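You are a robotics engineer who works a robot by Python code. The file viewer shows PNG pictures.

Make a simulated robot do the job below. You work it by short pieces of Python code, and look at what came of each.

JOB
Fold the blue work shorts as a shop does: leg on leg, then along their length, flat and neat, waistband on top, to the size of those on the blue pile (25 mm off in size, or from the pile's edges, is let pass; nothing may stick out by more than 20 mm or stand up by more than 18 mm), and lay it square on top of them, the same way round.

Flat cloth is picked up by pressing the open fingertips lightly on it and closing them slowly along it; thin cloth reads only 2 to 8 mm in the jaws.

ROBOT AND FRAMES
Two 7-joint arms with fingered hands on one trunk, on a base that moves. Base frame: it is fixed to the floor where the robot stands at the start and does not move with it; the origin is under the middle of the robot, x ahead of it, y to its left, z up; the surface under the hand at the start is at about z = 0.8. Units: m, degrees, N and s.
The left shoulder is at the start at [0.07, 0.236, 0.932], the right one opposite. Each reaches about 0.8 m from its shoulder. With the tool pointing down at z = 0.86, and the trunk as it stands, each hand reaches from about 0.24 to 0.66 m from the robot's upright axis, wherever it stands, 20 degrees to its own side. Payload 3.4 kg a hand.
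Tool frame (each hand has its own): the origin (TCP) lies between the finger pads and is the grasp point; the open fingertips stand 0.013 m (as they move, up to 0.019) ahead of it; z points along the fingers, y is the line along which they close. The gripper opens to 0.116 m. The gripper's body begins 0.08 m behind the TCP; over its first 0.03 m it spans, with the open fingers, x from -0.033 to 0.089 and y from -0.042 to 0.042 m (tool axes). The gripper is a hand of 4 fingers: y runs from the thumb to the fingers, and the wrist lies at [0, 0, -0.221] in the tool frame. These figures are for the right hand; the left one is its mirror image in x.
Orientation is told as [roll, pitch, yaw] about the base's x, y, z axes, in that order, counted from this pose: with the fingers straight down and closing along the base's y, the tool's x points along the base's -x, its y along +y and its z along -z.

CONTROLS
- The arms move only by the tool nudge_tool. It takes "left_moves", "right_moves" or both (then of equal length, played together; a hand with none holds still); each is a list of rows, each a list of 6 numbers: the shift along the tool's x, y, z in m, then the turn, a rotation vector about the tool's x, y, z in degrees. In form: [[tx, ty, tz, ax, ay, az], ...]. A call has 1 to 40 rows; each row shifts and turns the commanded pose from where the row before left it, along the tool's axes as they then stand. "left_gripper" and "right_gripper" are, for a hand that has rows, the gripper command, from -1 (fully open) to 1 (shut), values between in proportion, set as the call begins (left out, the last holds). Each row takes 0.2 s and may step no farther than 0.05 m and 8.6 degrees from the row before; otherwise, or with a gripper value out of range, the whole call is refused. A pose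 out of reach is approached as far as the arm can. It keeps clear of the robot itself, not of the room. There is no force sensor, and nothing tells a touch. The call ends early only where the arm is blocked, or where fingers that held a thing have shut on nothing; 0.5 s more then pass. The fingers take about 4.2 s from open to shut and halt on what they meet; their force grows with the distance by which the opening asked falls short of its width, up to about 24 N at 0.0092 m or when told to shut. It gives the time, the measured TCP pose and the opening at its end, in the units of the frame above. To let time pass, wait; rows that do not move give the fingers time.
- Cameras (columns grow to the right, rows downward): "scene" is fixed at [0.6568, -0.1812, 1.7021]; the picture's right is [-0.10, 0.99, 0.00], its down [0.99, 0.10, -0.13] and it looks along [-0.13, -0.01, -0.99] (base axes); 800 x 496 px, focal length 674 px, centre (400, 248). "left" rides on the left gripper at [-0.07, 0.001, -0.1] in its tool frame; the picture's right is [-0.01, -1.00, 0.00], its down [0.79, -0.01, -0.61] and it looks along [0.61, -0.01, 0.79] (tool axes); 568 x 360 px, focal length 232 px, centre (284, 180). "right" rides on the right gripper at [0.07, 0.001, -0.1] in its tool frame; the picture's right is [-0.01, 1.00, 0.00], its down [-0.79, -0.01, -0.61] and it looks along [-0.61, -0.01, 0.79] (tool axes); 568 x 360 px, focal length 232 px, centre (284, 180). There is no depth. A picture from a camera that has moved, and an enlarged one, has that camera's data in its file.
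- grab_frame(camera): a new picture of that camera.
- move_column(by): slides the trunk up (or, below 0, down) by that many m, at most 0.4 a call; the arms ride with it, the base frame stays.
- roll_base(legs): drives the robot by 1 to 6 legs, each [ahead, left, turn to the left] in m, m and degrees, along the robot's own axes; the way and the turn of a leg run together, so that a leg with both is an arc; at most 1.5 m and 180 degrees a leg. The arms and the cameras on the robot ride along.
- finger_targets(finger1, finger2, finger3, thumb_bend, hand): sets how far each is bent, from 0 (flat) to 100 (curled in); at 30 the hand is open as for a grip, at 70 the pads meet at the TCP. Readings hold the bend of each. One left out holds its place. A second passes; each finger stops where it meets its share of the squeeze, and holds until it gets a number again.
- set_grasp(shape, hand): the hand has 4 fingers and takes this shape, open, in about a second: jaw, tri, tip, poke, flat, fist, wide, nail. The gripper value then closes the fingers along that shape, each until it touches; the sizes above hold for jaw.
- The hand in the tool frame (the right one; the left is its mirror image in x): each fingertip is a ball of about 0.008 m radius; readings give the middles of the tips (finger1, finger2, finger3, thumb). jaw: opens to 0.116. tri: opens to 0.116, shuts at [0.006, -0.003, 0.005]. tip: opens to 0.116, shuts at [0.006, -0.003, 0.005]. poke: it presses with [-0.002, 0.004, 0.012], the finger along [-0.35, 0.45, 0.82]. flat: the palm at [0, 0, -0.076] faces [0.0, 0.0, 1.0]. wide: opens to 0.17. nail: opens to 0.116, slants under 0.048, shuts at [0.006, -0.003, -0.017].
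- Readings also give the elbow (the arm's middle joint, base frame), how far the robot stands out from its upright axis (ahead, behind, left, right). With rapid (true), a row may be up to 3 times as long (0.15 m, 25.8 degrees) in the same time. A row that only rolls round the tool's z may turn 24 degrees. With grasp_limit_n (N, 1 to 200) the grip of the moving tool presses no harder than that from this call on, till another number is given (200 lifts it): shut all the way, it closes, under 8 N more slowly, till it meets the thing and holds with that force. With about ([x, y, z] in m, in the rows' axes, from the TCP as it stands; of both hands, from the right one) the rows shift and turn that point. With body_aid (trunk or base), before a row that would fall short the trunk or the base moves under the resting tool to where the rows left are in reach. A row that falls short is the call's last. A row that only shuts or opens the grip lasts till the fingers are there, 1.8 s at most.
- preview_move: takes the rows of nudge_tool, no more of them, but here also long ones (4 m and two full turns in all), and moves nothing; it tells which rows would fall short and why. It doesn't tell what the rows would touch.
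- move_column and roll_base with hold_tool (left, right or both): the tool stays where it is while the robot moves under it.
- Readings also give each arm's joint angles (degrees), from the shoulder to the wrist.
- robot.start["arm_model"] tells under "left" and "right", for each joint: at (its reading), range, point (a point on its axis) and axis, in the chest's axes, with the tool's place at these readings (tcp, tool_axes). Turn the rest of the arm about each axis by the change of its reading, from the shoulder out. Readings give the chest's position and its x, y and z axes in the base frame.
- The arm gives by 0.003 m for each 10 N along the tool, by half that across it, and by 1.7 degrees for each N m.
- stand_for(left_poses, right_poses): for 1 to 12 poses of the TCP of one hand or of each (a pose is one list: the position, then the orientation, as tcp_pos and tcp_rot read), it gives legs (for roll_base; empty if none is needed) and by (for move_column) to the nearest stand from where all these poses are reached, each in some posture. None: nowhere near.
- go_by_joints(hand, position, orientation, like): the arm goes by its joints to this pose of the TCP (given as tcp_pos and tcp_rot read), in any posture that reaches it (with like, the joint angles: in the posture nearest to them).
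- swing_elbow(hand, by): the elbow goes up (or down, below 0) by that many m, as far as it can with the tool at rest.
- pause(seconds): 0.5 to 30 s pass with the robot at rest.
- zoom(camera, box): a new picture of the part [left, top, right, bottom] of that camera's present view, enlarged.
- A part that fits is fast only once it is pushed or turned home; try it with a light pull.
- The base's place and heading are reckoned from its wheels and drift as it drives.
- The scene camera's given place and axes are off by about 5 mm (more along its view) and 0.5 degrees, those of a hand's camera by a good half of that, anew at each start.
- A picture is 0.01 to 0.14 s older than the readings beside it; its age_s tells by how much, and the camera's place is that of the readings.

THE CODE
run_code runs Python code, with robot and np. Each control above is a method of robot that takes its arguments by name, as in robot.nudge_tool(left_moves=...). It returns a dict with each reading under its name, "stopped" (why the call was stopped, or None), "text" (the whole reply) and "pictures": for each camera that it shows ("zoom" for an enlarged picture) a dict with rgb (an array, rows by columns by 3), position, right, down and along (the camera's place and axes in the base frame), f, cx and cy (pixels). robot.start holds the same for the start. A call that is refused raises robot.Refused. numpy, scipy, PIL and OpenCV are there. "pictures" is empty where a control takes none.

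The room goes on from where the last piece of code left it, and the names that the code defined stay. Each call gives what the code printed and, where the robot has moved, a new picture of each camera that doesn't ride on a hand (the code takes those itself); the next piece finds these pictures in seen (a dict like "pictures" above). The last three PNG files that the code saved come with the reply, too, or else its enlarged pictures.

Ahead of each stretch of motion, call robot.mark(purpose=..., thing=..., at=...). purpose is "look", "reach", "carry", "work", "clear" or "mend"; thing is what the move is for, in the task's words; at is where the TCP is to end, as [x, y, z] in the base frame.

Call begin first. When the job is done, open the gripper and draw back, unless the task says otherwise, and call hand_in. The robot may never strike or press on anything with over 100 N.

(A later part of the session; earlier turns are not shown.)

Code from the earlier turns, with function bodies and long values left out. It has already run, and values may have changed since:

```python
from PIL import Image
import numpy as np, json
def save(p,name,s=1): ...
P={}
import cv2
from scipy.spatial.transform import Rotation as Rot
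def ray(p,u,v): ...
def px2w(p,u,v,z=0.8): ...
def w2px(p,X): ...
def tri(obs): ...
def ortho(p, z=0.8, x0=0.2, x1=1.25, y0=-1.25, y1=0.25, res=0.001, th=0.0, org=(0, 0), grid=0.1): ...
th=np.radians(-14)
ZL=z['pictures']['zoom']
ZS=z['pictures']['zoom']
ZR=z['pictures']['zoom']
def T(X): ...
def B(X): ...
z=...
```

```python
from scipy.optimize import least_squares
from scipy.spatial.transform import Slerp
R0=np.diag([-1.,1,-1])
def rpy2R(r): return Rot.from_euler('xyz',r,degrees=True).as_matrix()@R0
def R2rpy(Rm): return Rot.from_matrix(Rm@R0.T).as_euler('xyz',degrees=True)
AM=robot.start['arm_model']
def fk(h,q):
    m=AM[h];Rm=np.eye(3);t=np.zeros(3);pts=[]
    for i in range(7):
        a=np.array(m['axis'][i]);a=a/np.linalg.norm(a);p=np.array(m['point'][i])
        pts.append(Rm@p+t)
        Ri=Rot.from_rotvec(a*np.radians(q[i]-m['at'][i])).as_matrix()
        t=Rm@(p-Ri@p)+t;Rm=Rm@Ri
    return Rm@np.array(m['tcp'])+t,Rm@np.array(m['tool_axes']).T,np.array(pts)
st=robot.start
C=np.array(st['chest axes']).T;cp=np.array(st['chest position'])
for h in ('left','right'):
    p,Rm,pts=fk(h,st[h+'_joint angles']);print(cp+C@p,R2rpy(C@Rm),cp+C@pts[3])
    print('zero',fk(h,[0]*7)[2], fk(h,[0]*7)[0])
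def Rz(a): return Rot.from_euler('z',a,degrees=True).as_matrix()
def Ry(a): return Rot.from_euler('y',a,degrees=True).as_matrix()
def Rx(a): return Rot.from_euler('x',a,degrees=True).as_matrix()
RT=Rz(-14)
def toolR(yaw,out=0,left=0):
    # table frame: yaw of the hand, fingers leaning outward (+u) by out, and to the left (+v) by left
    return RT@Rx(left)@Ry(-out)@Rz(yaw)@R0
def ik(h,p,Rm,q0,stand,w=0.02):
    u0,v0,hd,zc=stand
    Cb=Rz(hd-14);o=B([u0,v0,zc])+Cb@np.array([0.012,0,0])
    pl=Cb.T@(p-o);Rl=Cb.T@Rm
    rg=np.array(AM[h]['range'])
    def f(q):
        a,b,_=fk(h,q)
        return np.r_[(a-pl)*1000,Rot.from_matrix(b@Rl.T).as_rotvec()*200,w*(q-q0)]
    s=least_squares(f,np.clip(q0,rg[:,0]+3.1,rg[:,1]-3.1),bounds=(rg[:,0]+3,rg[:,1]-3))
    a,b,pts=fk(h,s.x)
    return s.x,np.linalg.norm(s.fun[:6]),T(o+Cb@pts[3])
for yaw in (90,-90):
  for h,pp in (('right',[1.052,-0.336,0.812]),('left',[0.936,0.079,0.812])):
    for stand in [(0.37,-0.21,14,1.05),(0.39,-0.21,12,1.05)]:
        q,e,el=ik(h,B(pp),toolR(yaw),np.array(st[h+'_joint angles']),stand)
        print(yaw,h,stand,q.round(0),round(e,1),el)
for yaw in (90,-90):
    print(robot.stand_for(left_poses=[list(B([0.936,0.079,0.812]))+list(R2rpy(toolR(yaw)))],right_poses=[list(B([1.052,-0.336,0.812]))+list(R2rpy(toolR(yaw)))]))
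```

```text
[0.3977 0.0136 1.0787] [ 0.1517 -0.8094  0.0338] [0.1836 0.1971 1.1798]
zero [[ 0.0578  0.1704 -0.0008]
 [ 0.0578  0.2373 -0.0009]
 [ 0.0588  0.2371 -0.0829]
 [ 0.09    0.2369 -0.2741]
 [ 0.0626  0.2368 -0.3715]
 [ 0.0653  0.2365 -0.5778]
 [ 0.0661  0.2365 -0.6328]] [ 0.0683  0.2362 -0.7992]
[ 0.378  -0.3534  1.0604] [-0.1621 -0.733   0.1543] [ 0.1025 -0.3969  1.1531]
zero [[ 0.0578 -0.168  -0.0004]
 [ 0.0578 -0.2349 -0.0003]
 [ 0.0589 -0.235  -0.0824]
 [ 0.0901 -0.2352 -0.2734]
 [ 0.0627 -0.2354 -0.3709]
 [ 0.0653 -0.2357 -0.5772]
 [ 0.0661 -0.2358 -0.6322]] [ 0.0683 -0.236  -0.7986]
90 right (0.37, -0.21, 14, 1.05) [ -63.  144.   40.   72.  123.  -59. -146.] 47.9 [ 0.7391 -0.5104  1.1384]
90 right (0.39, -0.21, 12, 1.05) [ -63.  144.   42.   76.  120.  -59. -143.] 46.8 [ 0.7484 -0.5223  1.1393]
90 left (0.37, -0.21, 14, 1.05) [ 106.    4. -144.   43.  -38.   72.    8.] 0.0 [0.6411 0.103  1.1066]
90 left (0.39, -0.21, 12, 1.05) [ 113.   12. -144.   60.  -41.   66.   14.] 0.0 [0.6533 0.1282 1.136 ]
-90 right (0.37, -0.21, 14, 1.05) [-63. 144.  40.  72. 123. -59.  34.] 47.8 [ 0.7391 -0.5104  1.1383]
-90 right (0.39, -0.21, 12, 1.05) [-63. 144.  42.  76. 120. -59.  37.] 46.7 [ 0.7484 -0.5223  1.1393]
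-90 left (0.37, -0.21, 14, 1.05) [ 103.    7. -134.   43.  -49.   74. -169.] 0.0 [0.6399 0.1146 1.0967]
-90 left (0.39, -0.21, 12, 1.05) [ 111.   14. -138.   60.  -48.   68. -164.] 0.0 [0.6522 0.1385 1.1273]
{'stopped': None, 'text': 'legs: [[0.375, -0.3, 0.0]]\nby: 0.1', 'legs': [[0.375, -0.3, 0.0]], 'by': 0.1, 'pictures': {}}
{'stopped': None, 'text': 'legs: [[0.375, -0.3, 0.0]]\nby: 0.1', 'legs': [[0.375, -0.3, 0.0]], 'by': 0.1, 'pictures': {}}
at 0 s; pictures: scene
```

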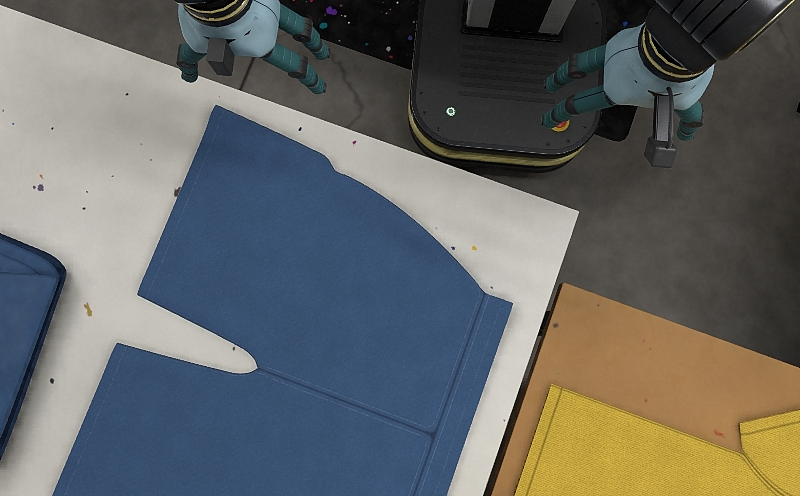

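```python
last=dict(robot.start)
def upd(r):
    for k,v in r.items():
        if k not in('pictures','text'): last[k]=v
    return r
def meas(h): return np.array(last[h+'_tcp_pos'],float),rpy2R(last[h+'_tcp_rot'])
cmd={h:meas(h) for h in('left','right')}
def rows_from(p0,Rm0,poses):
    rows=[];p,Rm=p0,Rm0
    for p1,R1 in poses:
        rows.append(list(map(float,np.r_[Rm.T@(p1-p),Rot.from_matrix(Rm.T@R1).as_rotvec(degrees=True)])))
        p,Rm=p1,R1
    return rows
def line(a,b,n,ease=True):
    sl=Slerp([0,1],Rot.from_matrix([a[1],b[1]]))
    s=np.arange(1,n+1)/n
    if ease: s=0.5*s+0.5*(3*s**2-2*s**3)
    return [(a[0]+(b[0]-a[0])*t,sl(t).as_matrix()) for t in s]
def show(r,hs=('left','right')):
    print('t',r.get('clock'),'stopped',r.get('stopped'))
    for h in hs:
        p,Rm=meas(h)
        print(h,'T',T(p),'err mm',((T(p)-T(cmd[h][0]))*1000).round(1),'rot err',Rot.from_matrix(RT.T@Rm@cmd[h][1].T@RT).as_rotvec(degrees=True).round(1),'open',last[h+'_opening'],'bend',last[h+'_bend'],'q',last[h+'_joint angles'],'elbow',T(last[h+'_elbow']))
    b=last['robot x, y, heading'];print('base T',T([b[0],b[1],0])[:2],b[2]+14,'chest',last['chest position'],last['chest axes'][2])
def go(left=None,right=None,lg=None,rg=None,preview=False,**kw):
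    a={}
    if left is not None:a['left_moves']=rows_from(*cmd['left'],left)
    if right is not None:a['right_moves']=rows_from(*cmd['right'],right)
    if preview:
        r=robot.preview_move(**a);print(r['text']);return r
    if lg is not None:a['left_gripper']=float(lg)
    if rg is not None:a['right_gripper']=float(rg)
    r=upd(robot.nudge_tool(**a,**kw))
    if left is not None:cmd['left']=left[-1]
    if right is not None:cmd['right']=right[-1]
    show(r)
    return r
def grab(c):
    return robot.grab_frame(camera=c)['pictures'][c]
tgt=(B(T(cmd['right'][0])+[-0.14,0,-0.06]),cmd['right'][1])
path=line(cmd['right'],tgt,5)
r=go(right=path,preview=True)
```

```text
every row is in reach
right fingertips at the last pose, as now bent (base frame): [[0.235, -0.254, 0.99], [0.273, -0.254, 0.99], [0.274, -0.386, 0.99], [0.236, -0.386, 0.99]]
at 0 s; pictures: scene
```

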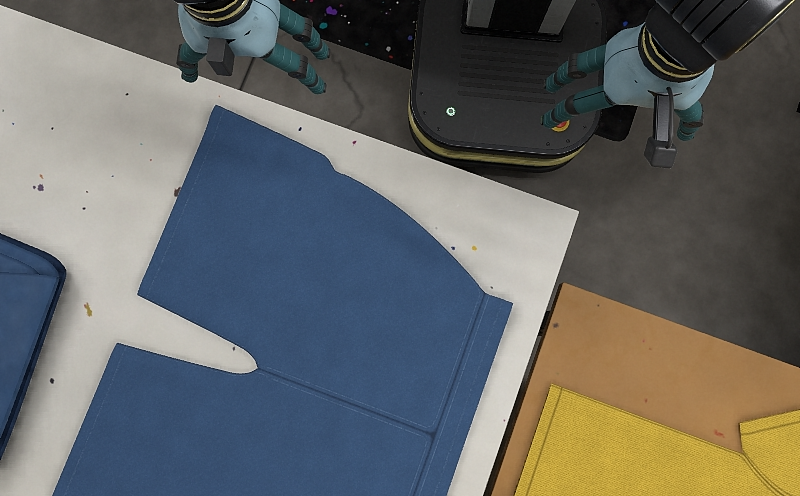

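```python
def mosaic(c,k=3):
    p0=grab(c);H,W=p0['rgb'].shape[:2]
    big=np.zeros((H*k,W*k,3),np.uint8)
    for i in range(k):
        for j in range(k):
            z=robot.zoom(camera=c,box=[W*j/k,H*i/k,W*(j+1)/k,H*(i+1)/k])['pictures']['zoom']
            s=z['f']/(p0['f']*k)
            M=np.array([[s,0,z['cx']-s*p0['cx']*k+0.5*s-0.5+s*W*j],[0,s,z['cy']-s*p0['cy']*k+0.5*s-0.5+s*H*i]])
            big[H*i:H*(i+1),W*j:W*(j+1)]=cv2.warpAffine(z['rgb'],M,(W,H),flags=cv2.INTER_LINEAR|cv2.WARP_INVERSE_MAP,borderMode=cv2.BORDER_REPLICATE)
    o=dict(p0);o.update(rgb=big,f=p0['f']*k,cx=p0['cx']*k,cy=p0['cy']*k);return o
S0=mosaic('scene',2);R0m=mosaic('right',3)
robot.mark(purpose='look',thing='room under the table for the base',at=list(map(float,tgt[0])))
r=go(right=path)
R1m=mosaic('right',3)
save(R0m,'a.png');save(R1m,'b.png')
```

```text
t 2.3 stopped None
left T [0.3963 0.1115 1.0747] err mm [-0.3 -0.1 -0.3] rot err [0.1 0.1 0. ] open 0.116 bend [30.0, 30.0, 30.0, 30.0] q [159.3, -3.7, -132.1, 54.8, -14.1, 107.5, -47.8] elbow [0.1309 0.2357 1.18  ]
right T [ 0.3244 -0.2487  0.9951] err mm [-1.9  0.7 -1.1] rot err [-0.1 -0.   0. ] open 0.116 bend [30.0, 30.0, 30.0, 30.0] q [32.4, 122.7, 15.6, 119.2, 143.4, -112.7, -54.5] elbow [ 0.1224 -0.4456  1.078 ]
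base T [-0.0003  0.0041] 13.8 chest [0.0116, -0.0013, 0.934] [0.0125, -0.0014, 0.9999]
at 2 s; pictures: scene, a.png, b.png
```

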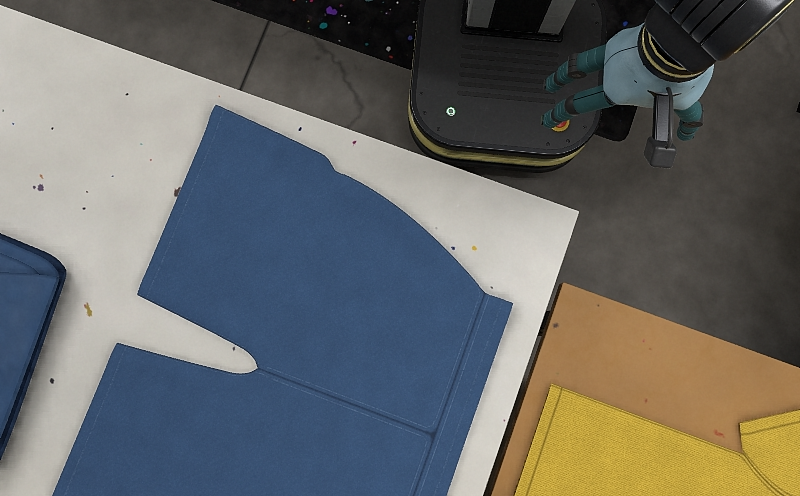

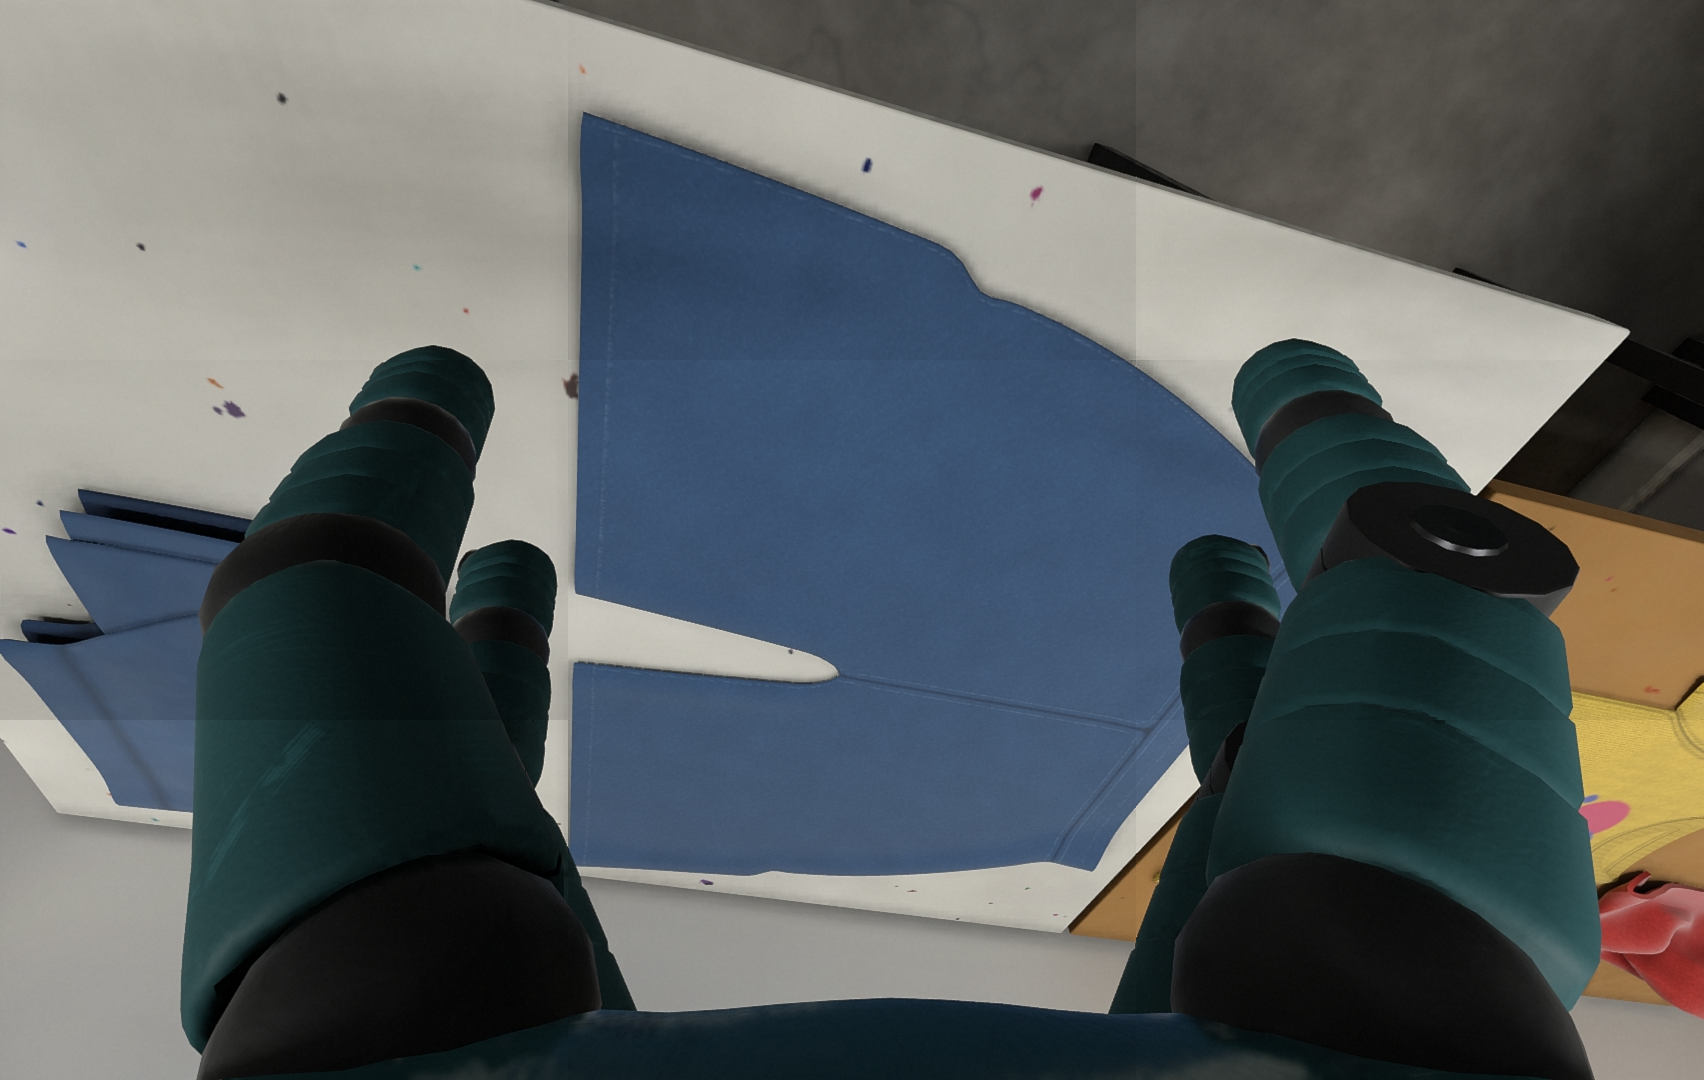

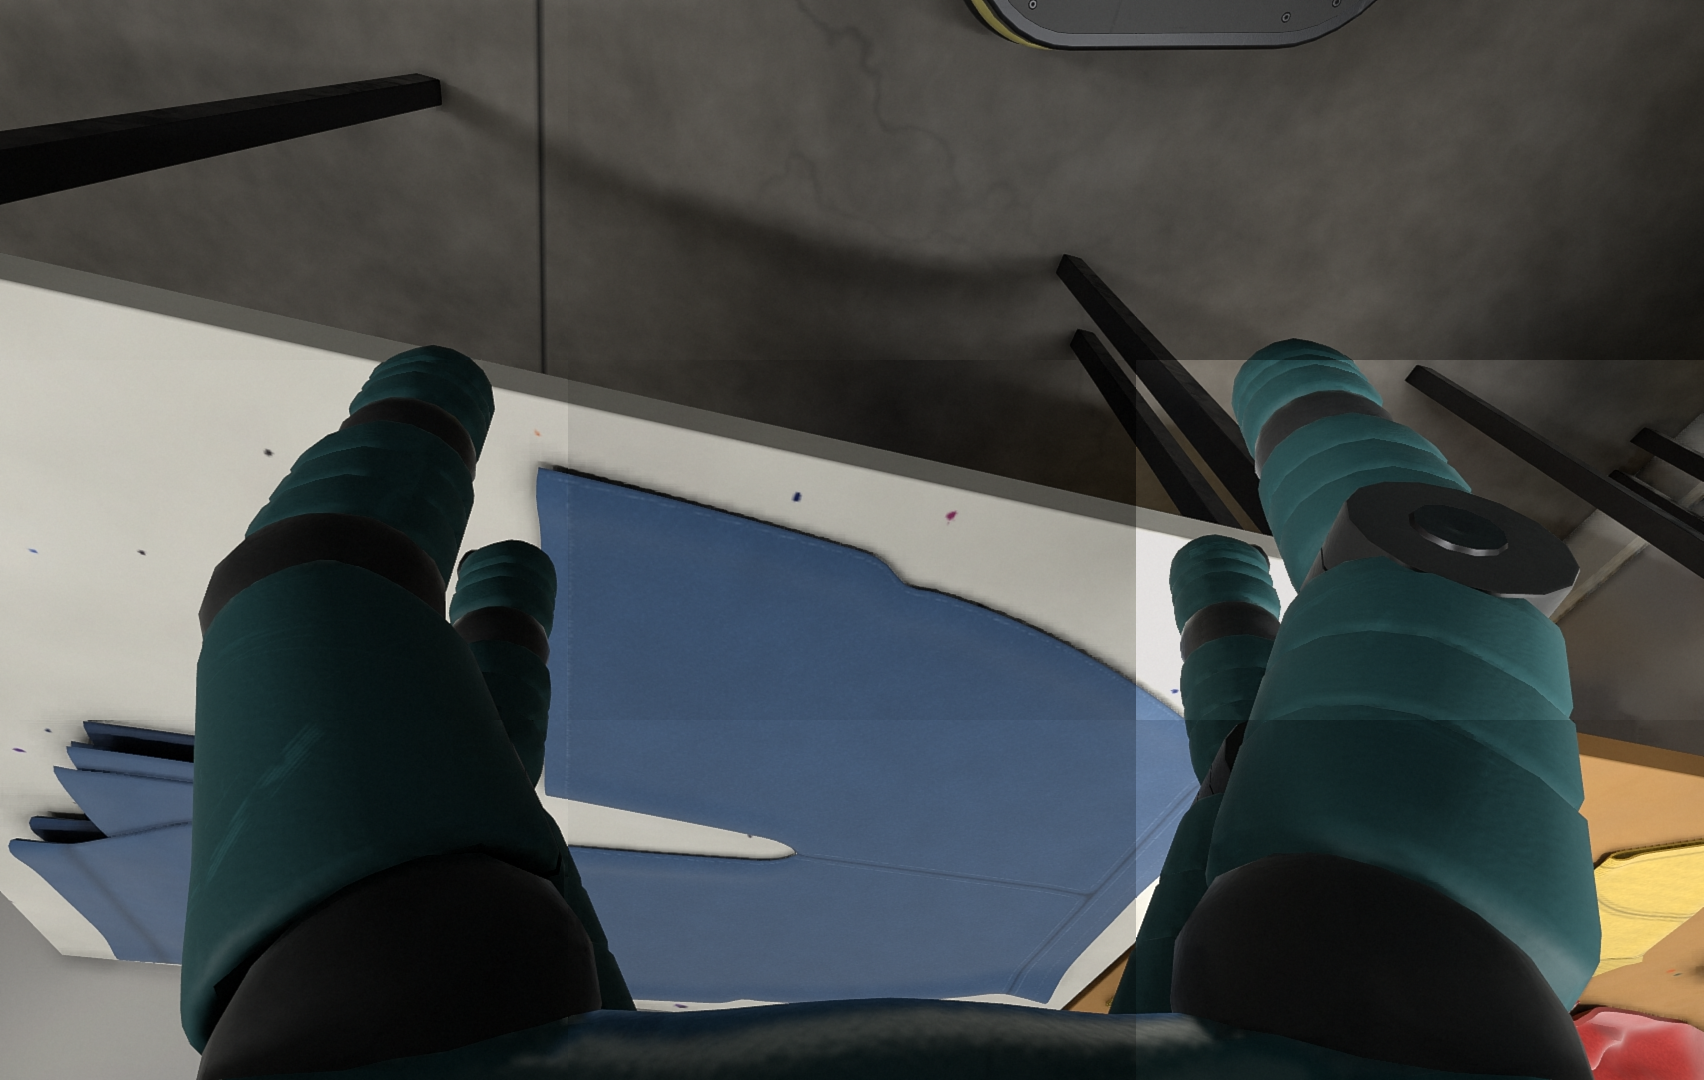

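```python
def blob(p,u,v,r=14):
    im=p['rgb'].astype(float);u0,v0=int(u),int(v)
    w=im[v0-r:v0+r+1,u0-r:u0+r+1];bg=np.median(w.reshape(-1,3),0)
    d=np.linalg.norm(w-bg,axis=2);d=np.clip(d-0.35*d.max(),0,None)
    yy,xx=np.mgrid[v0-r:v0+r+1,u0-r:u0+r+1]
    return (d*xx).sum()/d.sum()+0.5,(d*yy).sum()/d.sum()+0.5
sp={'blue':((867,165),(797,497),(600,258)),'pink':((1036,193),(951,516),(709,285)),'blk1':((282,98),(268,452),(254,188)),'blk2':((141,246),(141,552),(104,257)),'blue2':((21,244),(33,551),(26,248)),'orange':((582,69),(537,433),(438,192))}
for k,(a,b,c) in sp.items():
    a=blob(R0m,*a,r=10);b=blob(R1m,*b,r=8);c=blob(S0,*c,r=7)
    X,e=tri([(R0m,*a),(R1m,*b)]);print(k,T(X),e,'scene',T(px2w(S0,*c,z=X[2])))
cs={'hemNO':((583,112),(538,468)),'hemNI':((575,593),(545,794)),'crotch':((838,675),(795,853)),'wbc':((1148,730),(1092,894)),'wbFar':((1093,871),(1047,1002)),'wbFarSeam':((1054,861),(1008,993)),'tabFarR':((57,812),(62,955)),
'p_hem0':((78,489),(84,721)),'p_hem1':((60,511),(67,746)),'p_hem2':((46,536),(53,767)),'p_wb0':((21,621),(30,818)),'p_wb1':((-2,640),(9,840)),'p_wbfar':((117,804),(117,959)),'farspot':((706,882),(680,1006))}
for k,(a,b) in cs.items():
    X,e=tri([(R0m,*a),(R1m,*b)]);print(k,T(X),e)
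for k,a in {'legL':[(1057,272),(1065,255),(1080,258)],'legR':[(441,105),(440,80),(418,74)],'oleg':[(1071,346),(1078,330)]}.items():
    print(k,[T(px2w(R1m,*x,z=0))[:2] for x in a])
for z in (0,0.26): print(z,[T(px2w(R1m,*x,z=z))[:2] for x in [(550,372),(800,428),(1100,497)]])
print('base front',px2w(R1m,1150,48,0.26),px2w(R1m,968,2,0.2))
```

```text
blue [ 0.4525 -0.2465  0.8048] [array([-0.4, -0.1]), array([0.3, 0.1])] scene [ 0.4633 -0.2421  0.8048]
pink [ 0.4451 -0.168   0.8046] [array([-0.1,  0. ]), array([0.1, 0. ])] scene [ 0.4553 -0.1655  0.8046]
blk1 [ 0.4861 -0.4954  0.8061] [array([-1.6, -0.5]), array([1.2, 0.2])] scene [ 0.4988 -0.4842  0.8061]
blk2 [ 0.567 -0.575  0.807] [array([-1.7, -0.3]), array([1.3, 0. ])] scene [ 0.5789 -0.5608  0.807 ]
blue2 [ 0.5791 -0.6298  0.8072] [array([-2. , -0.4]), array([1.5, 0. ])] scene [ 0.5912 -0.6139  0.8072]
orange [ 0.4459 -0.371   0.8052] [array([-1. , -0.3]), array([0.8, 0.2])] scene [ 0.4581 -0.3636  0.8052]
hemNO [ 0.4598 -0.3687  0.8127] [array([-1. , -0.3]), array([0.8, 0.2])]
hemNI [ 0.7434 -0.3733  0.8085] [array([-1.1, -0.1]), array([0.9, 0. ])]
crotch [ 0.7806 -0.1848  0.8084] [array([-0.3, -0. ]), array([0.2, 0.1])]
wbc [0.7862 0.0694 0.8079] [array([1.2, 0.5]), array([-1. , -0.6])]
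wbFar [0.9765 0.108  0.8211] [array([0.3, 0.2]), array([-0.2, -0.2])]
wbFarSeam [0.9715 0.066  0.8188] [array([-0.5, -0.2]), array([0.5, 0.3])]
tabFarR [ 1.1096 -0.8139  0.8144] [array([-0.9,  0.1]), array([ 0.7, -0.2])]
p_hem0 [ 0.7271 -0.659   0.8097] [array([-1.2, -0. ]), array([ 0.8, -0.1])]
p_hem1 [ 0.7324 -0.6585  0.8249] [array([-1.5, -0. ]), array([ 1.1, -0.1])]
p_hem2 [ 0.7491 -0.6679  0.8305] [array([-2., -0.]), array([ 1.6, -0.2])]
p_wb0 [ 0.8495 -0.7332  0.8165] [array([-1.2,  0. ]), array([ 0.9, -0.2])]
p_wb1 [ 0.8522 -0.7347  0.832 ] [array([-1.1,  0.1]), array([ 0.8, -0.2])]
p_wbfar [ 1.0397 -0.7271  0.8363] [array([-2. ,  0.3]), array([ 1.7, -0.5])]
farspot [ 1.1037 -0.2452  0.8115] [array([-0.2, -0. ]), array([0.1, 0. ])]
legL [array([0.4954, 0.1125]), array([0.4694, 0.114 ]), array([0.4681, 0.1378])]
legR [array([ 0.4874, -0.7775]), array([ 0.4582, -0.7756]), array([ 0.458 , -0.8028])]
oleg [array([0.5989, 0.1825]), array([0.5716, 0.1822])]
0 [array([ 0.8457, -0.6432]), array([ 0.8501, -0.2176]), array([0.8597, 0.3596])]
0.26 [array([ 0.7059, -0.5534]), array([ 0.7092, -0.2289]), array([0.7166, 0.2112])]
base front [ 0.2185 -0.0296  0.26  ] [ 0.1814 -0.2031  0.2   ]
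at 2 s; pictures: none, as the robot has not moved
```

```python
# untilt the model
for h in AM:
    m=AM[h]
    if 'fixed' not in m:
        m['point']=[list(C@np.array(p)+[0.0122,0,0]) for p in m['point']];m['axis']=[list(C@np.array(a)) for a in m['axis']]
        m['tcp']=list(C@np.array(m['tcp'])+[0.0122,0,0]);m['tool_axes']=[list(C@np.array(a)) for a in m['tool_axes']];m['fixed']=1
def ik(h,p,Rm,q0,stand,w=0.02,mg=3):
    u0,v0,hd,zc=stand
    Cb=Rz(hd-14)@Ry(0.8);o=B([u0,v0,0])+Cb@np.array([0,0,zc])
    pl=Cb.T@(p-o);Rl=Cb.T@Rm
    rg=np.array(AM[h]['range'])
    def f(q):
        a,b,_=fk(h,q)
        return np.r_[(a-pl)*1000,Rot.from_matrix(b@Rl.T).as_rotvec()*200,w*(q-q0)]
    s=least_squares(f,np.clip(q0,rg[:,0]+mg+.1,rg[:,1]-mg-.1),bounds=(rg[:,0]+mg,rg[:,1]-mg),max_nfev=60)
    a,b,pts=fk(h,s.x)
    return s.x,np.linalg.norm(s.fun[:6]),T(o+Cb@pts[3])
rng=np.random.default_rng(0)
def sols(h,pp,Rm,stand,n=24):
    rg=np.array(AM[h]['range']);out=[]
    for i in range(n):
        q,e,el=ik(h,B(pp),Rm,rng.uniform(rg[:,0],rg[:,1]),stand,w=0.002)
        if e<1: out.append((el[2],q,el))
    out.sort(key=lambda x:x[0])
    for z,q,el in out: print('   ',q.round(0),el.round(2))
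print('R far');sols('right',[1.052,-0.336,0.815],toolR(90),(0.38,-0.21,14,1.10))
print('R near');sols('right',[0.55,-0.336,0.83],toolR(90,45),(0.05,-0.15,5,1.10))
print('L near');sols('left',[0.67,0.079,0.83],toolR(90,45),(0.05,-0.15,5,1.10))
```

```text
R far
    [  61.   21.  -31.   53. -141.  103.   24.] [ 0.77 -0.44  0.99]
    [  63.   25.  -41.   53.   48. -101. -153.] [ 0.77 -0.45  1.  ]
    [  64.   25.  -41.   53.   48. -101. -153.] [ 0.77 -0.45  1.  ]
    [ 66. -16.  48.  53. 131. 100. -10.] [ 0.75 -0.3   1.  ]
    [  64.   26.  -44.   53.   50. -100. -152.] [ 0.77 -0.46  1.  ]
    [ 80.  33. -81.  53. -99.  87.  34.] [ 0.78 -0.48  1.06]
    [  96.  -20.  116.   53. -110.  -74.  165.] [ 0.76 -0.29  1.11]
    [ 100.  -18.  124.   53. -117.  -71.  166.] [ 0.76 -0.29  1.12]
    [101. -18. 127.  53.  61.  70. -13.] [ 0.76 -0.29  1.13]
    [ 105.   24. -140.   53.  -50.   66.   28.] [ 0.79 -0.45  1.14]
    [ 106.   24. -141.   53.  -49.   66.   27.] [ 0.79 -0.45  1.14]
R near
    [ -9. -20.   1. 137. -14. -80. 169.] [ 0.13 -0.29  0.84]
    [ -9. -20.   1. 137. -14. -80. 169.] [ 0.13 -0.29  0.84]
    [ -9. -20.   1. 137. -14. -80. 169.] [ 0.13 -0.29  0.84]
    [  37.   67.  -60.  137. -161.   75.   75.] [ 0.26 -0.61  1.  ]
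    [  37.   67.  -60.  137. -161.   75.   75.] [ 0.26 -0.61  1.  ]
    [  37.   67.  -60.  137. -161.   75.   75.] [ 0.26 -0.61  1.  ]
    [  52.   70.  -75.  137. -160.   73.   81.] [ 0.28 -0.61  1.03]
    [  65.   70.  -89.  137. -159.   72.   85.] [ 0.28 -0.61  1.05]
    [  89.   69. -114.  137. -157.   69.   93.] [ 0.3  -0.61  1.08]
    [ 102.   66. -127.  137.   24.  -67.  -82.] [ 0.31 -0.6   1.11]
    [ -59.  125.   32.  137. -155.   62.  111.] [ 0.33 -0.58  1.16]
    [ -54.  131.   26.  137. -155.   59.  117.] [ 0.34 -0.56  1.19]
    [-47. 144.  17. 137.  23. -54. -48.] [ 0.35 -0.51  1.23]
L near
    [ 22. -20.   6. 100. -12. -74. 166.] [0.24 0.01 0.87]
    [ 22. -20.   6. 100. -12. -74. 166.] [0.24 0.01 0.87]
    [ 22. -20.   6. 100. -12. -74. 166.] [0.24 0.01 0.87]
    [ 22. -20.   6. 100. -12. -74. 166.] [0.24 0.01 0.87]
    [  30.   23.  -29.  100.   15.  -73. -153.] [0.25 0.2  0.89]
    [  37.   32.  -40.  100. -158.   70.   37.] [0.26 0.24 0.92]
    [  61.   45.  -72.  100. -147.   61.   57.] [0.29 0.28 1.  ]
    [  81.   46.  -97.  100. -142.   54.   69.] [0.3  0.29 1.06]
    [  86.   46. -104.  100. -141.   51.   73.] [0.31 0.29 1.07]
    [  94.   44. -114.  100.   40.  -48. -102.] [0.32 0.28 1.1 ]
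    [ 106.   38. -130.  100. -138.   41.   89.] [0.33 0.26 1.14]
at 2 s; pictures: none, as the robot has not moved
```

```python
def resync():
    for h in cmd: cmd[h]=meas(h)
robot.mark(purpose='reach',thing='far leg of the blue work shorts',at=list(map(float,B([1.052,-0.336,0.82]))))
r=upd(robot.move_column(by=0.165));resync();show(r)
r=upd(robot.roll_base(legs=[[0.13,-0.30,0],[0.185,0,0]]));resync();show(r);print(r['text'])
R2m=mosaic('right',3);L2m=mosaic('left',2)
save(R2m,'a.png');save(L2m,'b.png')
```

```text
t 4.9 stopped None
left T [0.3968 0.1113 1.2395] err mm [0. 0. 0.] rot err [ 0. -0. -0.] open 0.116 bend [30.0, 30.0, 30.0, 30.0] q [159.7, -3.4, -132.0, 55.6, -14.1, 107.2, -47.5] elbow [0.1287 0.2361 1.346 ]
right T [ 0.3244 -0.2496  1.1598] err mm [0. 0. 0.] rot err [0. 0. 0.] open 0.116 bend [30.0, 30.0, 30.0, 30.0] q [33.3, 122.7, 14.8, 119.6, 143.6, -112.8, -54.7] elbow [ 0.1195 -0.4463  1.242 ]
base T [-0.0003  0.0041] 13.8 chest [0.0138, -0.0015, 1.0992] [0.0126, -0.0014, 0.9999]
t 9.1 stopped None
left T [ 0.7738 -0.1014  1.2388] err mm [0. 0. 0.] rot err [-0. -0.  0.] open 0.116 bend [30.0, 30.0, 30.0, 30.0] q [157.0, -4.6, -132.7, 52.1, -14.7, 108.1, -48.7] elbow [0.5198 0.0193 1.34  ]
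right T [ 0.7051 -0.4633  1.1595] err mm [0. 0. 0.] rot err [0. 0. 0.] open 0.116 bend [30.0, 30.0, 30.0, 30.0] q [29.7, 123.8, 15.7, 118.1, 142.9, -111.4, -55.8] elbow [ 0.5101 -0.6571  1.249 ]
base T [ 0.3798 -0.2148] 14.8 chest [0.3174, -0.3035, 1.0978] [0.0007, -0.0014, 1.0]
clock: 9.1
left_tcp_pos: [0.7263, -0.2856, 1.2388]
left_tcp_rot: [0.2, -0.1, 0.5]
left_opening: 0.116
left_shape: jaw
left_bend: [30.0, 30.0, 30.0, 30.0]
left_fingertips: [[-0.0185, 0.0667, 0.0049], [0.0191, 0.0656, 0.0053], [0.0193, -0.066, 0.0044], [-0.0192, -0.0662, 0.0048]]
left_joint angles: [157.0, -4.6, -132.7, 52.1, -14.7, 108.1, -48.7]
left_elbow: [0.509, -0.107, 1.34]
right_tcp_pos: [0.5721, -0.6201, 1.1595]
right_tcp_rot: [0.0, 0.0, 0.6]
right_opening: 0.116
right_shape: jaw
right_bend: [30.0, 30.0, 30.0, 30.0]
right_fingertips: [[0.0189, 0.066, 0.0051], [-0.0195, 0.0661, 0.0052], [-0.0185, -0.0661, 0.0049], [0.0195, -0.0656, 0.005]]
right_joint angles: [29.7, 123.8, 15.7, 118.1, 142.9, -111.4, -55.8]
right_elbow: [0.336, -0.761, 1.249]
trunk travel left (down, up): [-0.604, 0.336]
robot x, y, heading: [0.3166, -0.3003, 0.8]
stands out: [0.5, 0.26, 0.3, 0.54]
chest position: [0.3174, -0.3035, 1.0978]
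chest axes: [[1.0, 0.0094, -0.0007], [-0.0094, 1.0, 0.0014], [0.0007, -0.0014, 1.0]]
at 9 s; pictures: scene, a.png, b.png
```

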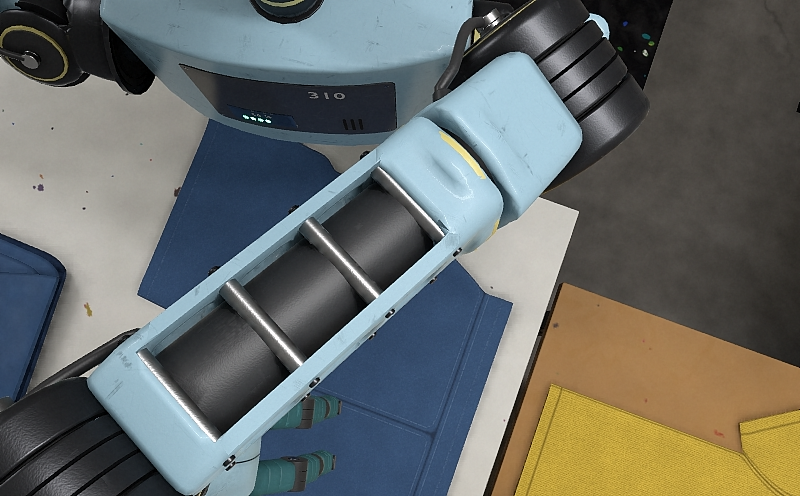

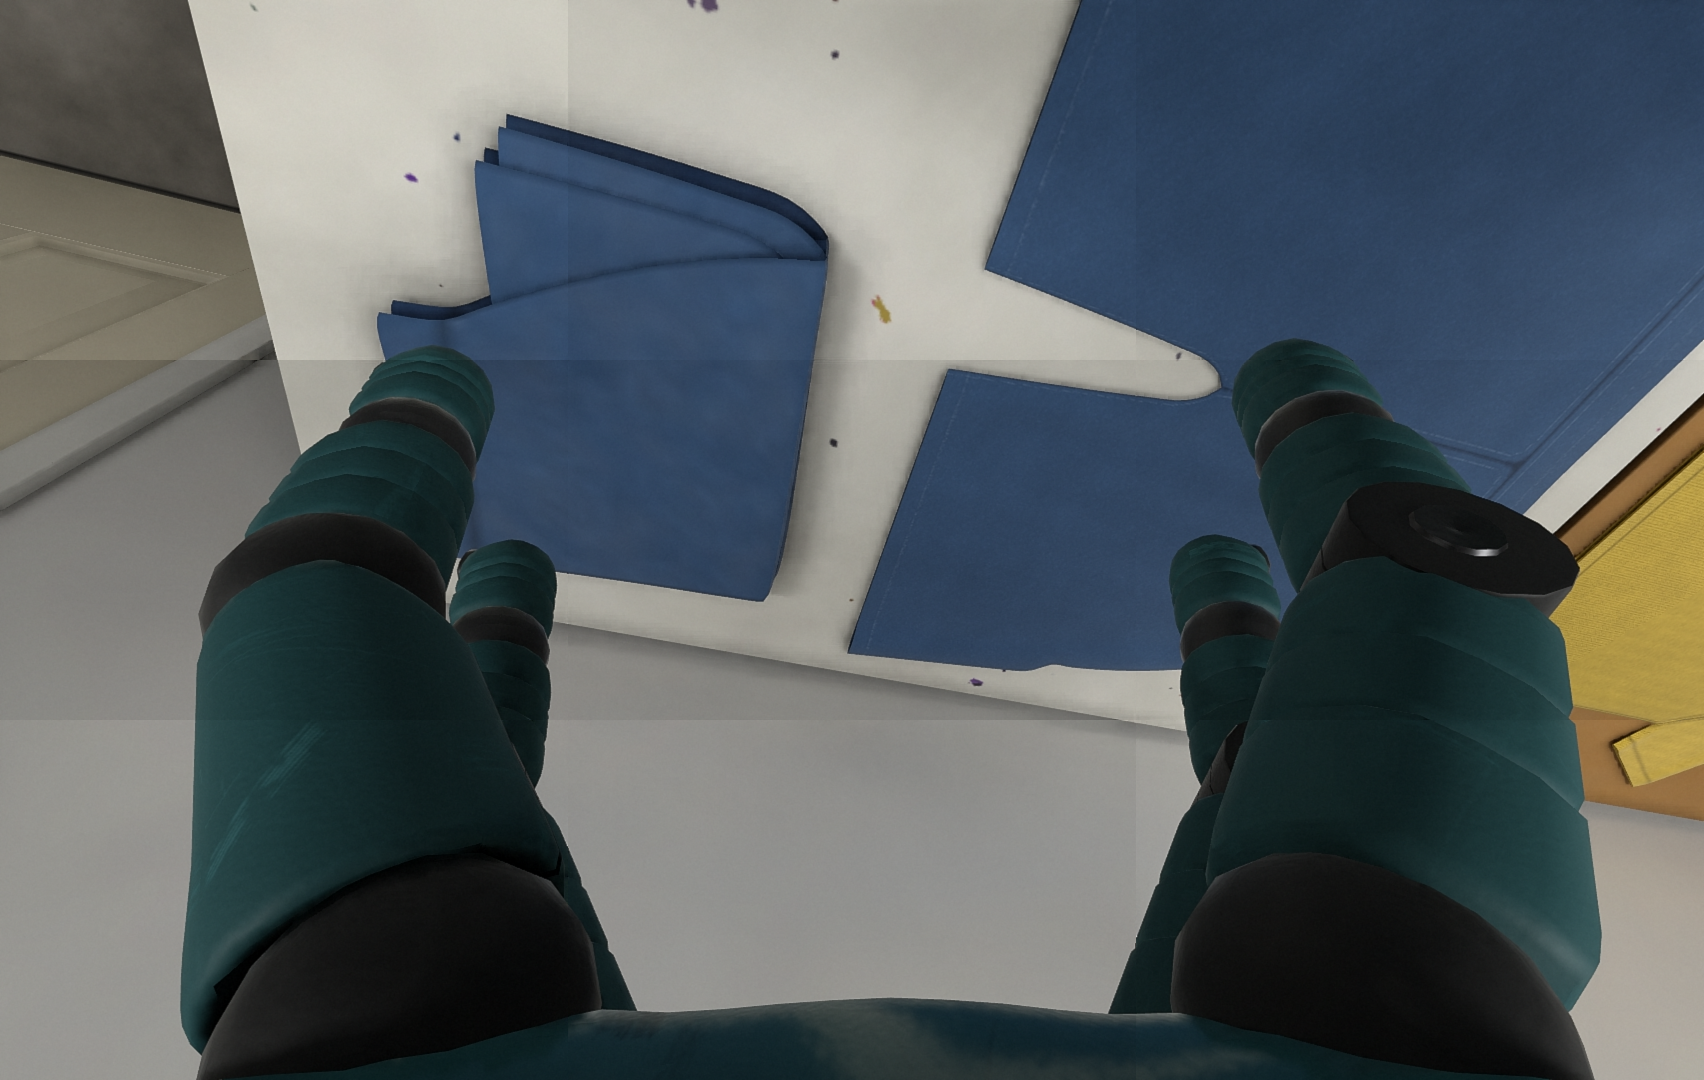

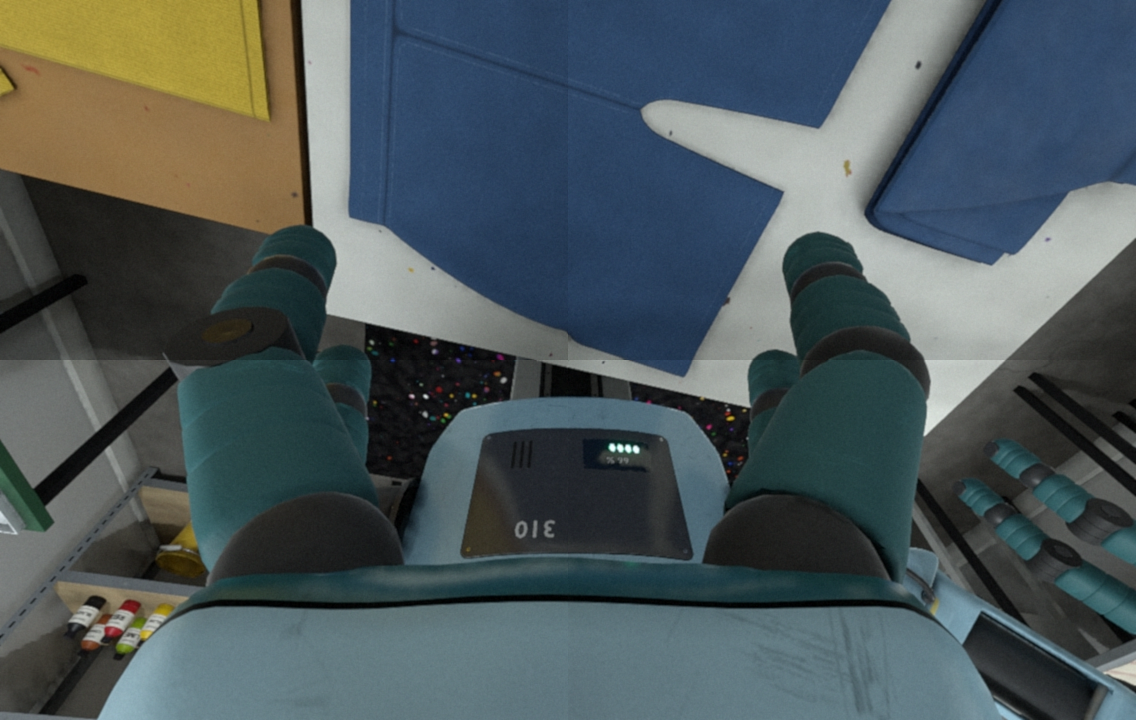

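```python
from scipy import ndimage as ndi
ZT=0.804
def spots(p,zt=None):
    zt=zt or ZT
    im=p['rgb'];k=int(max(15,im.shape[1]/45))|1
    sm=cv2.GaussianBlur(im,(0,0),0.8).astype(float)
    bg=cv2.medianBlur(im,k).astype(float)
    white=(bg.min(2)>120)&(bg.max(2)-bg.min(2)<28)
    d=np.linalg.norm(sm-bg,axis=2)
    lab,n=ndi.label((d>28))
    out=[]
    for i,s in enumerate(ndi.find_objects(lab)):
        hh,ww=s[0].stop-s[0].start,s[1].stop-s[1].start
        if max(hh,ww)>k*0.8 or hh*ww<4: continue
        a0,a1,b0,b1=s[0].start-4,s[0].stop+4,s[1].start-4,s[1].stop+4
        if a0<0 or b0<0 or a1>im.shape[0] or b1>im.shape[1]: continue
        if not white[a0:a1,b0:b1].all(): continue
        w=d[a0:a1,b0:b1];ring=np.r_[w[0],w[-1],w[:,0],w[:,-1]]
        if ring.max()>0.45*w.max() : continue
        w=np.clip(w-0.35*w.max(),0,None);yy,xx=np.mgrid[a0:a1,b0:b1]
        u,v=(w*xx).sum()/w.sum()+0.5,(w*yy).sum()/w.sum()+0.5
        if ray(p,u,v)[2]>-0.15: continue
        X=T(px2w(p,u,v,zt))
        if 0.42<X[0]<1.16 and -0.85<X[1]<0.17: out.append((u,v,X[0],X[1]))
    return np.array(out).reshape(-1,4)
views=[('scene',0,S0),('right',0,R0m),('right',0,R1m),('right',1,R2m),('left',1,L2m),('left',0,P['left'])]
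for c,s,p in views:
    o=spots(p);print(c,s);print(o[np.argsort(o[:,3])].round(3))
```

```text
scene 0
[[   6.27   221.406    0.578   -0.637]
 [  26.308  247.606    0.591   -0.616]
 [ 104.722  256.98     0.579   -0.563]
 [  82.705  352.69     0.645   -0.55 ]
 [ 254.118  188.565    0.498   -0.485]
 [ 173.963  383.734    0.644   -0.483]
 [ 168.073  417.171    0.666   -0.477]
 [ 225.395  352.491    0.612   -0.458]
 [ 282.403  288.297    0.557   -0.439]
 [ 104.059  761.906    0.892   -0.425]
 [ 301.607  319.998    0.573   -0.418]
 [ 438.61   192.961    0.458   -0.364]
 [ 600.241  258.326    0.463   -0.242]
 [ 708.837  284.836    0.455   -0.166]
 [ 872.734  456.465    0.529   -0.02 ]
 [ 948.632  496.615    0.537    0.037]
 [ 983.585  575.134    0.579    0.076]
 [1008.713  840.952    0.737    0.148]]
right 0
[[  40.038  503.55     0.75    -0.692]
 [  21.838  244.686    0.581   -0.632]
 [ 141.32   247.046    0.568   -0.577]
 [ 214.197  382.674    0.637   -0.564]
 [ 282.029   98.654    0.487   -0.496]
 [ 416.777  267.709    0.548   -0.449]
 [ 466.002  310.876    0.564   -0.428]
 [ 582.708   70.293    0.446   -0.371]
 [ 867.303  165.778    0.453   -0.246]
 [1036.498  193.293    0.445   -0.168]
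 [ 896.545  886.318    1.082   -0.054]
 [ 912.383  891.092    1.087   -0.036]
 [ 990.865  903.27     1.093    0.052]
 [1027.154  888.551    1.054    0.077]
 [1055.571  914.895    1.101    0.128]]
right 0
[[ 19.04  750.223   0.783  -0.724]
 [ 48.062 730.579   0.754  -0.695]
 [ 33.514 551.096   0.583  -0.635]
 [142.06  552.635   0.57   -0.579]
 [268.48  452.805   0.488  -0.498]
 [537.508 433.627   0.447  -0.372]
 [797.078 497.156   0.453  -0.247]
 [951.322 515.588   0.446  -0.168]]
right 1
[[ 253.812    7.891    0.714   -0.782]
 [ 411.21   177.917    0.779   -0.713]
 [ 440.892  285.709    0.84    -0.702]
 [ 456.991  137.61     0.75    -0.685]
 [ 835.168   54.899    0.66    -0.485]
 [ 833.812  442.929    0.89    -0.431]
 [ 882.691  311.133    0.787   -0.423]
 [ 851.342  600.15     1.039   -0.38 ]
 [ 976.866  683.091    1.115   -0.236]
 [1170.678  688.347    1.076   -0.049]]
left 1
[[1047.831  239.552    0.776   -0.698]
 [ 918.361   65.231    0.886   -0.424]
 [ 847.17   167.449    0.785   -0.415]
 [ 411.071  270.085    0.534    0.04 ]
 [ 309.808   62.545    0.734    0.149]]
left 0
[[511.068  88.123   0.452  -0.235]
 [465.972  79.475   0.445  -0.159]]
at 9 s; pictures: none, as the robot has not moved
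```

```python
OBS=[]  # (name, view index, u, v, sigma px)
MAP={'sA':(0.583,-0.630),'sB':(0.570,-0.575),'sC':(0.640,-0.562),'sD':(0.488,-0.494),'sE':(0.660,-0.484),'sF':(0.549,-0.446),'sG':(0.565,-0.426),'sH':(0.448,-0.370),'sI':(0.454,-0.245),'sJ':(0.446,-0.166),'sK':(0.889,-0.429),'sL':(0.786,-0.421),'sM':(0.751,-0.689),'sN':(0.779,-0.712),'sO':(0.534,0.038),'sP':(0.735,0.148),'sQ':(1.115,-0.238),'sR':(1.039,-0.38),'sS':(0.84,-0.702),'sT':(0.714,-0.782),'sU':(1.079,-0.051),'sV':(1.087,-0.036),'sW':(1.093,0.052),'sX':(1.054,0.077),'sY':(1.101,0.128),'sZ':(0.575,0.076)}
PT={k:np.r_[v,ZT] for k,v in MAP.items()}
def add_spots(vi,pp=None,tol=0.018):
    c,s,p=views[vi];o=spots(pp or p);n=0
    for k in MAP:
        if len(o)==0: break
        d=np.linalg.norm(o[:,2:]-PT[k][:2],axis=1);i=d.argmin()
        dd=[np.linalg.norm(o[i,2:]-PT[j][:2]) for j in MAP]
        if d[i]<tol and min(dd)>=d[i]-1e-9: OBS.append((k,vi,o[i,0],o[i,1],0.7));n+=1
    return n
for vi in range(len(views)): print(add_spots(vi))
man={'hemNO':{0:(432,210),1:(583,112),2:(538,468),4:(684,376)},
'hemNI':{0:(275.5,588.5),1:(575,593),2:(545,794),3:(985,269),4:(783,191)},
'hemFI':{0:(234,686),1:(573,661),3:(948,369),4:(820,128)},
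'hemFO':{1:(570,866),3:(848,653)},
'crotch':{0:(515,736),1:(838,675),2:(795,853),3:(1222,388),4:(641,109)},
'wbc':{0:(866,867),1:(1148,730),2:(1092,894),3:(1515,465),4:(397,33)},
'wbN':{0:(1025.5,606),4:(349,217)},
'wbF':{1:(1093,871),2:(1047,1002)},
'p_hem0':{1:(78,489),2:(84,721),3:(507,114)},'p_hem1':{1:(60,511),2:(67,746),3:(499,127)},'p_hem2':{1:(46,536),2:(53,767),3:(475,161)},
'p_wb0':{1:(21,621),2:(30,818),3:(392,301)},'p_wb1':{1:(-2,640),2:(9,840),3:(378,313)},'p_wbfar':{1:(117,804),2:(117,959)}}
for k,d in man.items():
    X,e=tri([(views[i][2],*uv) for i,uv in d.items()]);PT[k]=T(X)
    for i,uv in d.items(): OBS.append((k,i,*uv,1.5))
CAL={'scene':np.zeros(6),'right':np.zeros(6),'left':np.zeros(6)};ODO={0:np.zeros(3),1:np.zeros(3)};ORG={0:np.zeros(3),1:np.array([0.3166,-0.3003,0])}
def corr(p,c,s,cal=None,odo=None):
    cal=CAL[c] if cal is None else cal
    A=np.stack([p['right'],p['down'],p['along']],1);U,_,Vt=np.linalg.svd(A);A=U@Vt
    pos=p['position']+A@cal[:3];A=A@Rot.from_rotvec(cal[3:]).as_matrix()
    if c!='scene' and s is not None:
        od=ODO[s] if odo is None else odo
        Q=Rot.from_rotvec([0,0,od[2]]).as_matrix();pos=ORG[s]+Q@(pos-ORG[s])+[od[0],od[1],0];A=Q@A
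    o=dict(p);o.update(position=pos,right=A[:,0],down=A[:,1],along=A[:,2]);return o
ZPRIOR=[0.8,0.02]
def ba(verbose=True):
    global ZT
    names=sorted(set(o[0] for o in OBS));stands=[s for s in ODO if s!=0]
    x0=np.r_[CAL['scene'],CAL['right'],CAL['left'],np.concatenate([ODO[s] for s in stands]),ZT,np.concatenate([PT[n] for n in names])]
    n0=18+3*len(stands);idx={n:i for i,n in enumerate(names)}
    oi=np.array([idx[o[0]] for o in OBS]);ov=np.array([o[1] for o in OBS]);ouv=np.array([o[2:4] for o in OBS]);osg=np.array([o[4] for o in OBS])
    issp=np.array([n in MAP for n in names])
    def f(x,raw=False):
        cal={'scene':x[:6],'right':x[6:12],'left':x[12:18]};od={0:np.zeros(3)};od.update({s:x[18+3*i:21+3*i] for i,s in enumerate(stands)})
        pts=x[n0+1:].reshape(-1,3);W=B(pts);e=np.zeros((len(OBS),2))
        for vi,(c,s,p) in enumerate(views):
            m=ov==vi
            if m.any(): e[m]=w2px(corr(p,c,s,cal[c],od[s]),W[oi[m]])-ouv[m]
        if raw: return e
        pr=np.r_[x[:6]/np.r_[.005,.005,.01,[.0087]*3],x[6:12]/np.r_[[.0025]*3,[.005]*3],x[12:18]/np.r_[[.0025]*3,[.005]*3],np.concatenate([od[s]/[.02,.02,.03] for s in stands]),(x[n0]-ZPRIOR[0])/ZPRIOR[1],(pts[issp,2]-x[n0])/0.0002]
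        return np.r_[(e/osg[:,None]).ravel(),pr]
    s=least_squares(f,x0,loss='soft_l1',f_scale=2.0,x_scale=0.01);x=s.x
    CAL['scene'],CAL['right'],CAL['left']=x[:6],x[6:12],x[12:18]
    for i,k in enumerate(stands): ODO[k]=x[18+3*i:21+3*i]
    ZT=x[n0]
    for n,i in idx.items(): PT[n]=x[n0+1+3*i:n0+4+3*i]
    e=f(x,True);cov=np.linalg.pinv(s.jac.T@s.jac)
    print('ZT',round(ZT,4),'+-',np.sqrt(cov[n0,n0]).round(4),'rms',np.sqrt((e**2).mean()).round(2))
    for c in CAL: print(c,(CAL[c][:3]*1000).round(1),np.degrees(CAL[c][3:]).round(2))
    for k in stands: print('odo',k,(ODO[k][:2]*1000).round(1),np.degrees(ODO[k][2]).round(2))
    for o,ee in zip(OBS,e):
        if np.abs(ee).max()>2.5: print('  big',o[:2],ee.round(1))
    if verbose:
        for n in names:
            if n not in MAP: print(n,PT[n])
ba()
def cv(vi): c,s,p=views[vi];return corr(p,c,s)
Image.fromarray(ortho(cv(3),z=0.832,th=th,x0=0.65,x1=1.17,y0=-0.85,y1=-0.25,res=0.0005,grid=0.05)).save('a.png')
Image.fromarray(ortho(cv(0),z=0.807,th=th,x0=0.4,x1=1.1,y0=-0.7,y1=0.2,res=0.00075,grid=0.05)).save('b.png')
```

```text
14
15
8
10
5
2
ZT 0.7978 +- 0.0026 rms 2.25
scene [  0.9  -3.1 -10. ] [0.2  0.04 0.28]
right [-0.8 -1.9  6.9] [ 0.39  0.23 -0.04]
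left [-0.7  2.9 -3.2] [ 0.03  0.23 -0.17]
odo 1 [ 0.4 -1.5] -0.29
  big ('sA', 0) [17.7 25.7]
  big ('wbc', 2) [-2.8  0.4]
crotch [ 0.7798 -0.1826  0.7995]
hemFI [ 0.8126 -0.3721  0.7987]
hemFO [ 1.0941 -0.3727  0.8043]
hemNI [ 0.7433 -0.371   0.7995]
hemNO [ 0.461  -0.3684  0.8037]
p_hem0 [ 0.7291 -0.658   0.7994]
p_hem1 [ 0.7334 -0.6564  0.8154]
p_hem2 [ 0.7528 -0.6684  0.819 ]
p_wb0 [ 0.8519 -0.7317  0.8054]
p_wb1 [ 0.8543 -0.7325  0.8212]
p_wbfar [ 1.0422 -0.725   0.8239]
wbF [0.9791 0.112  0.8086]
wbN [0.5839 0.1105 0.8044]
wbc [0.7811 0.0662 0.8015]
at 9 s; pictures: a.png, b.png
```

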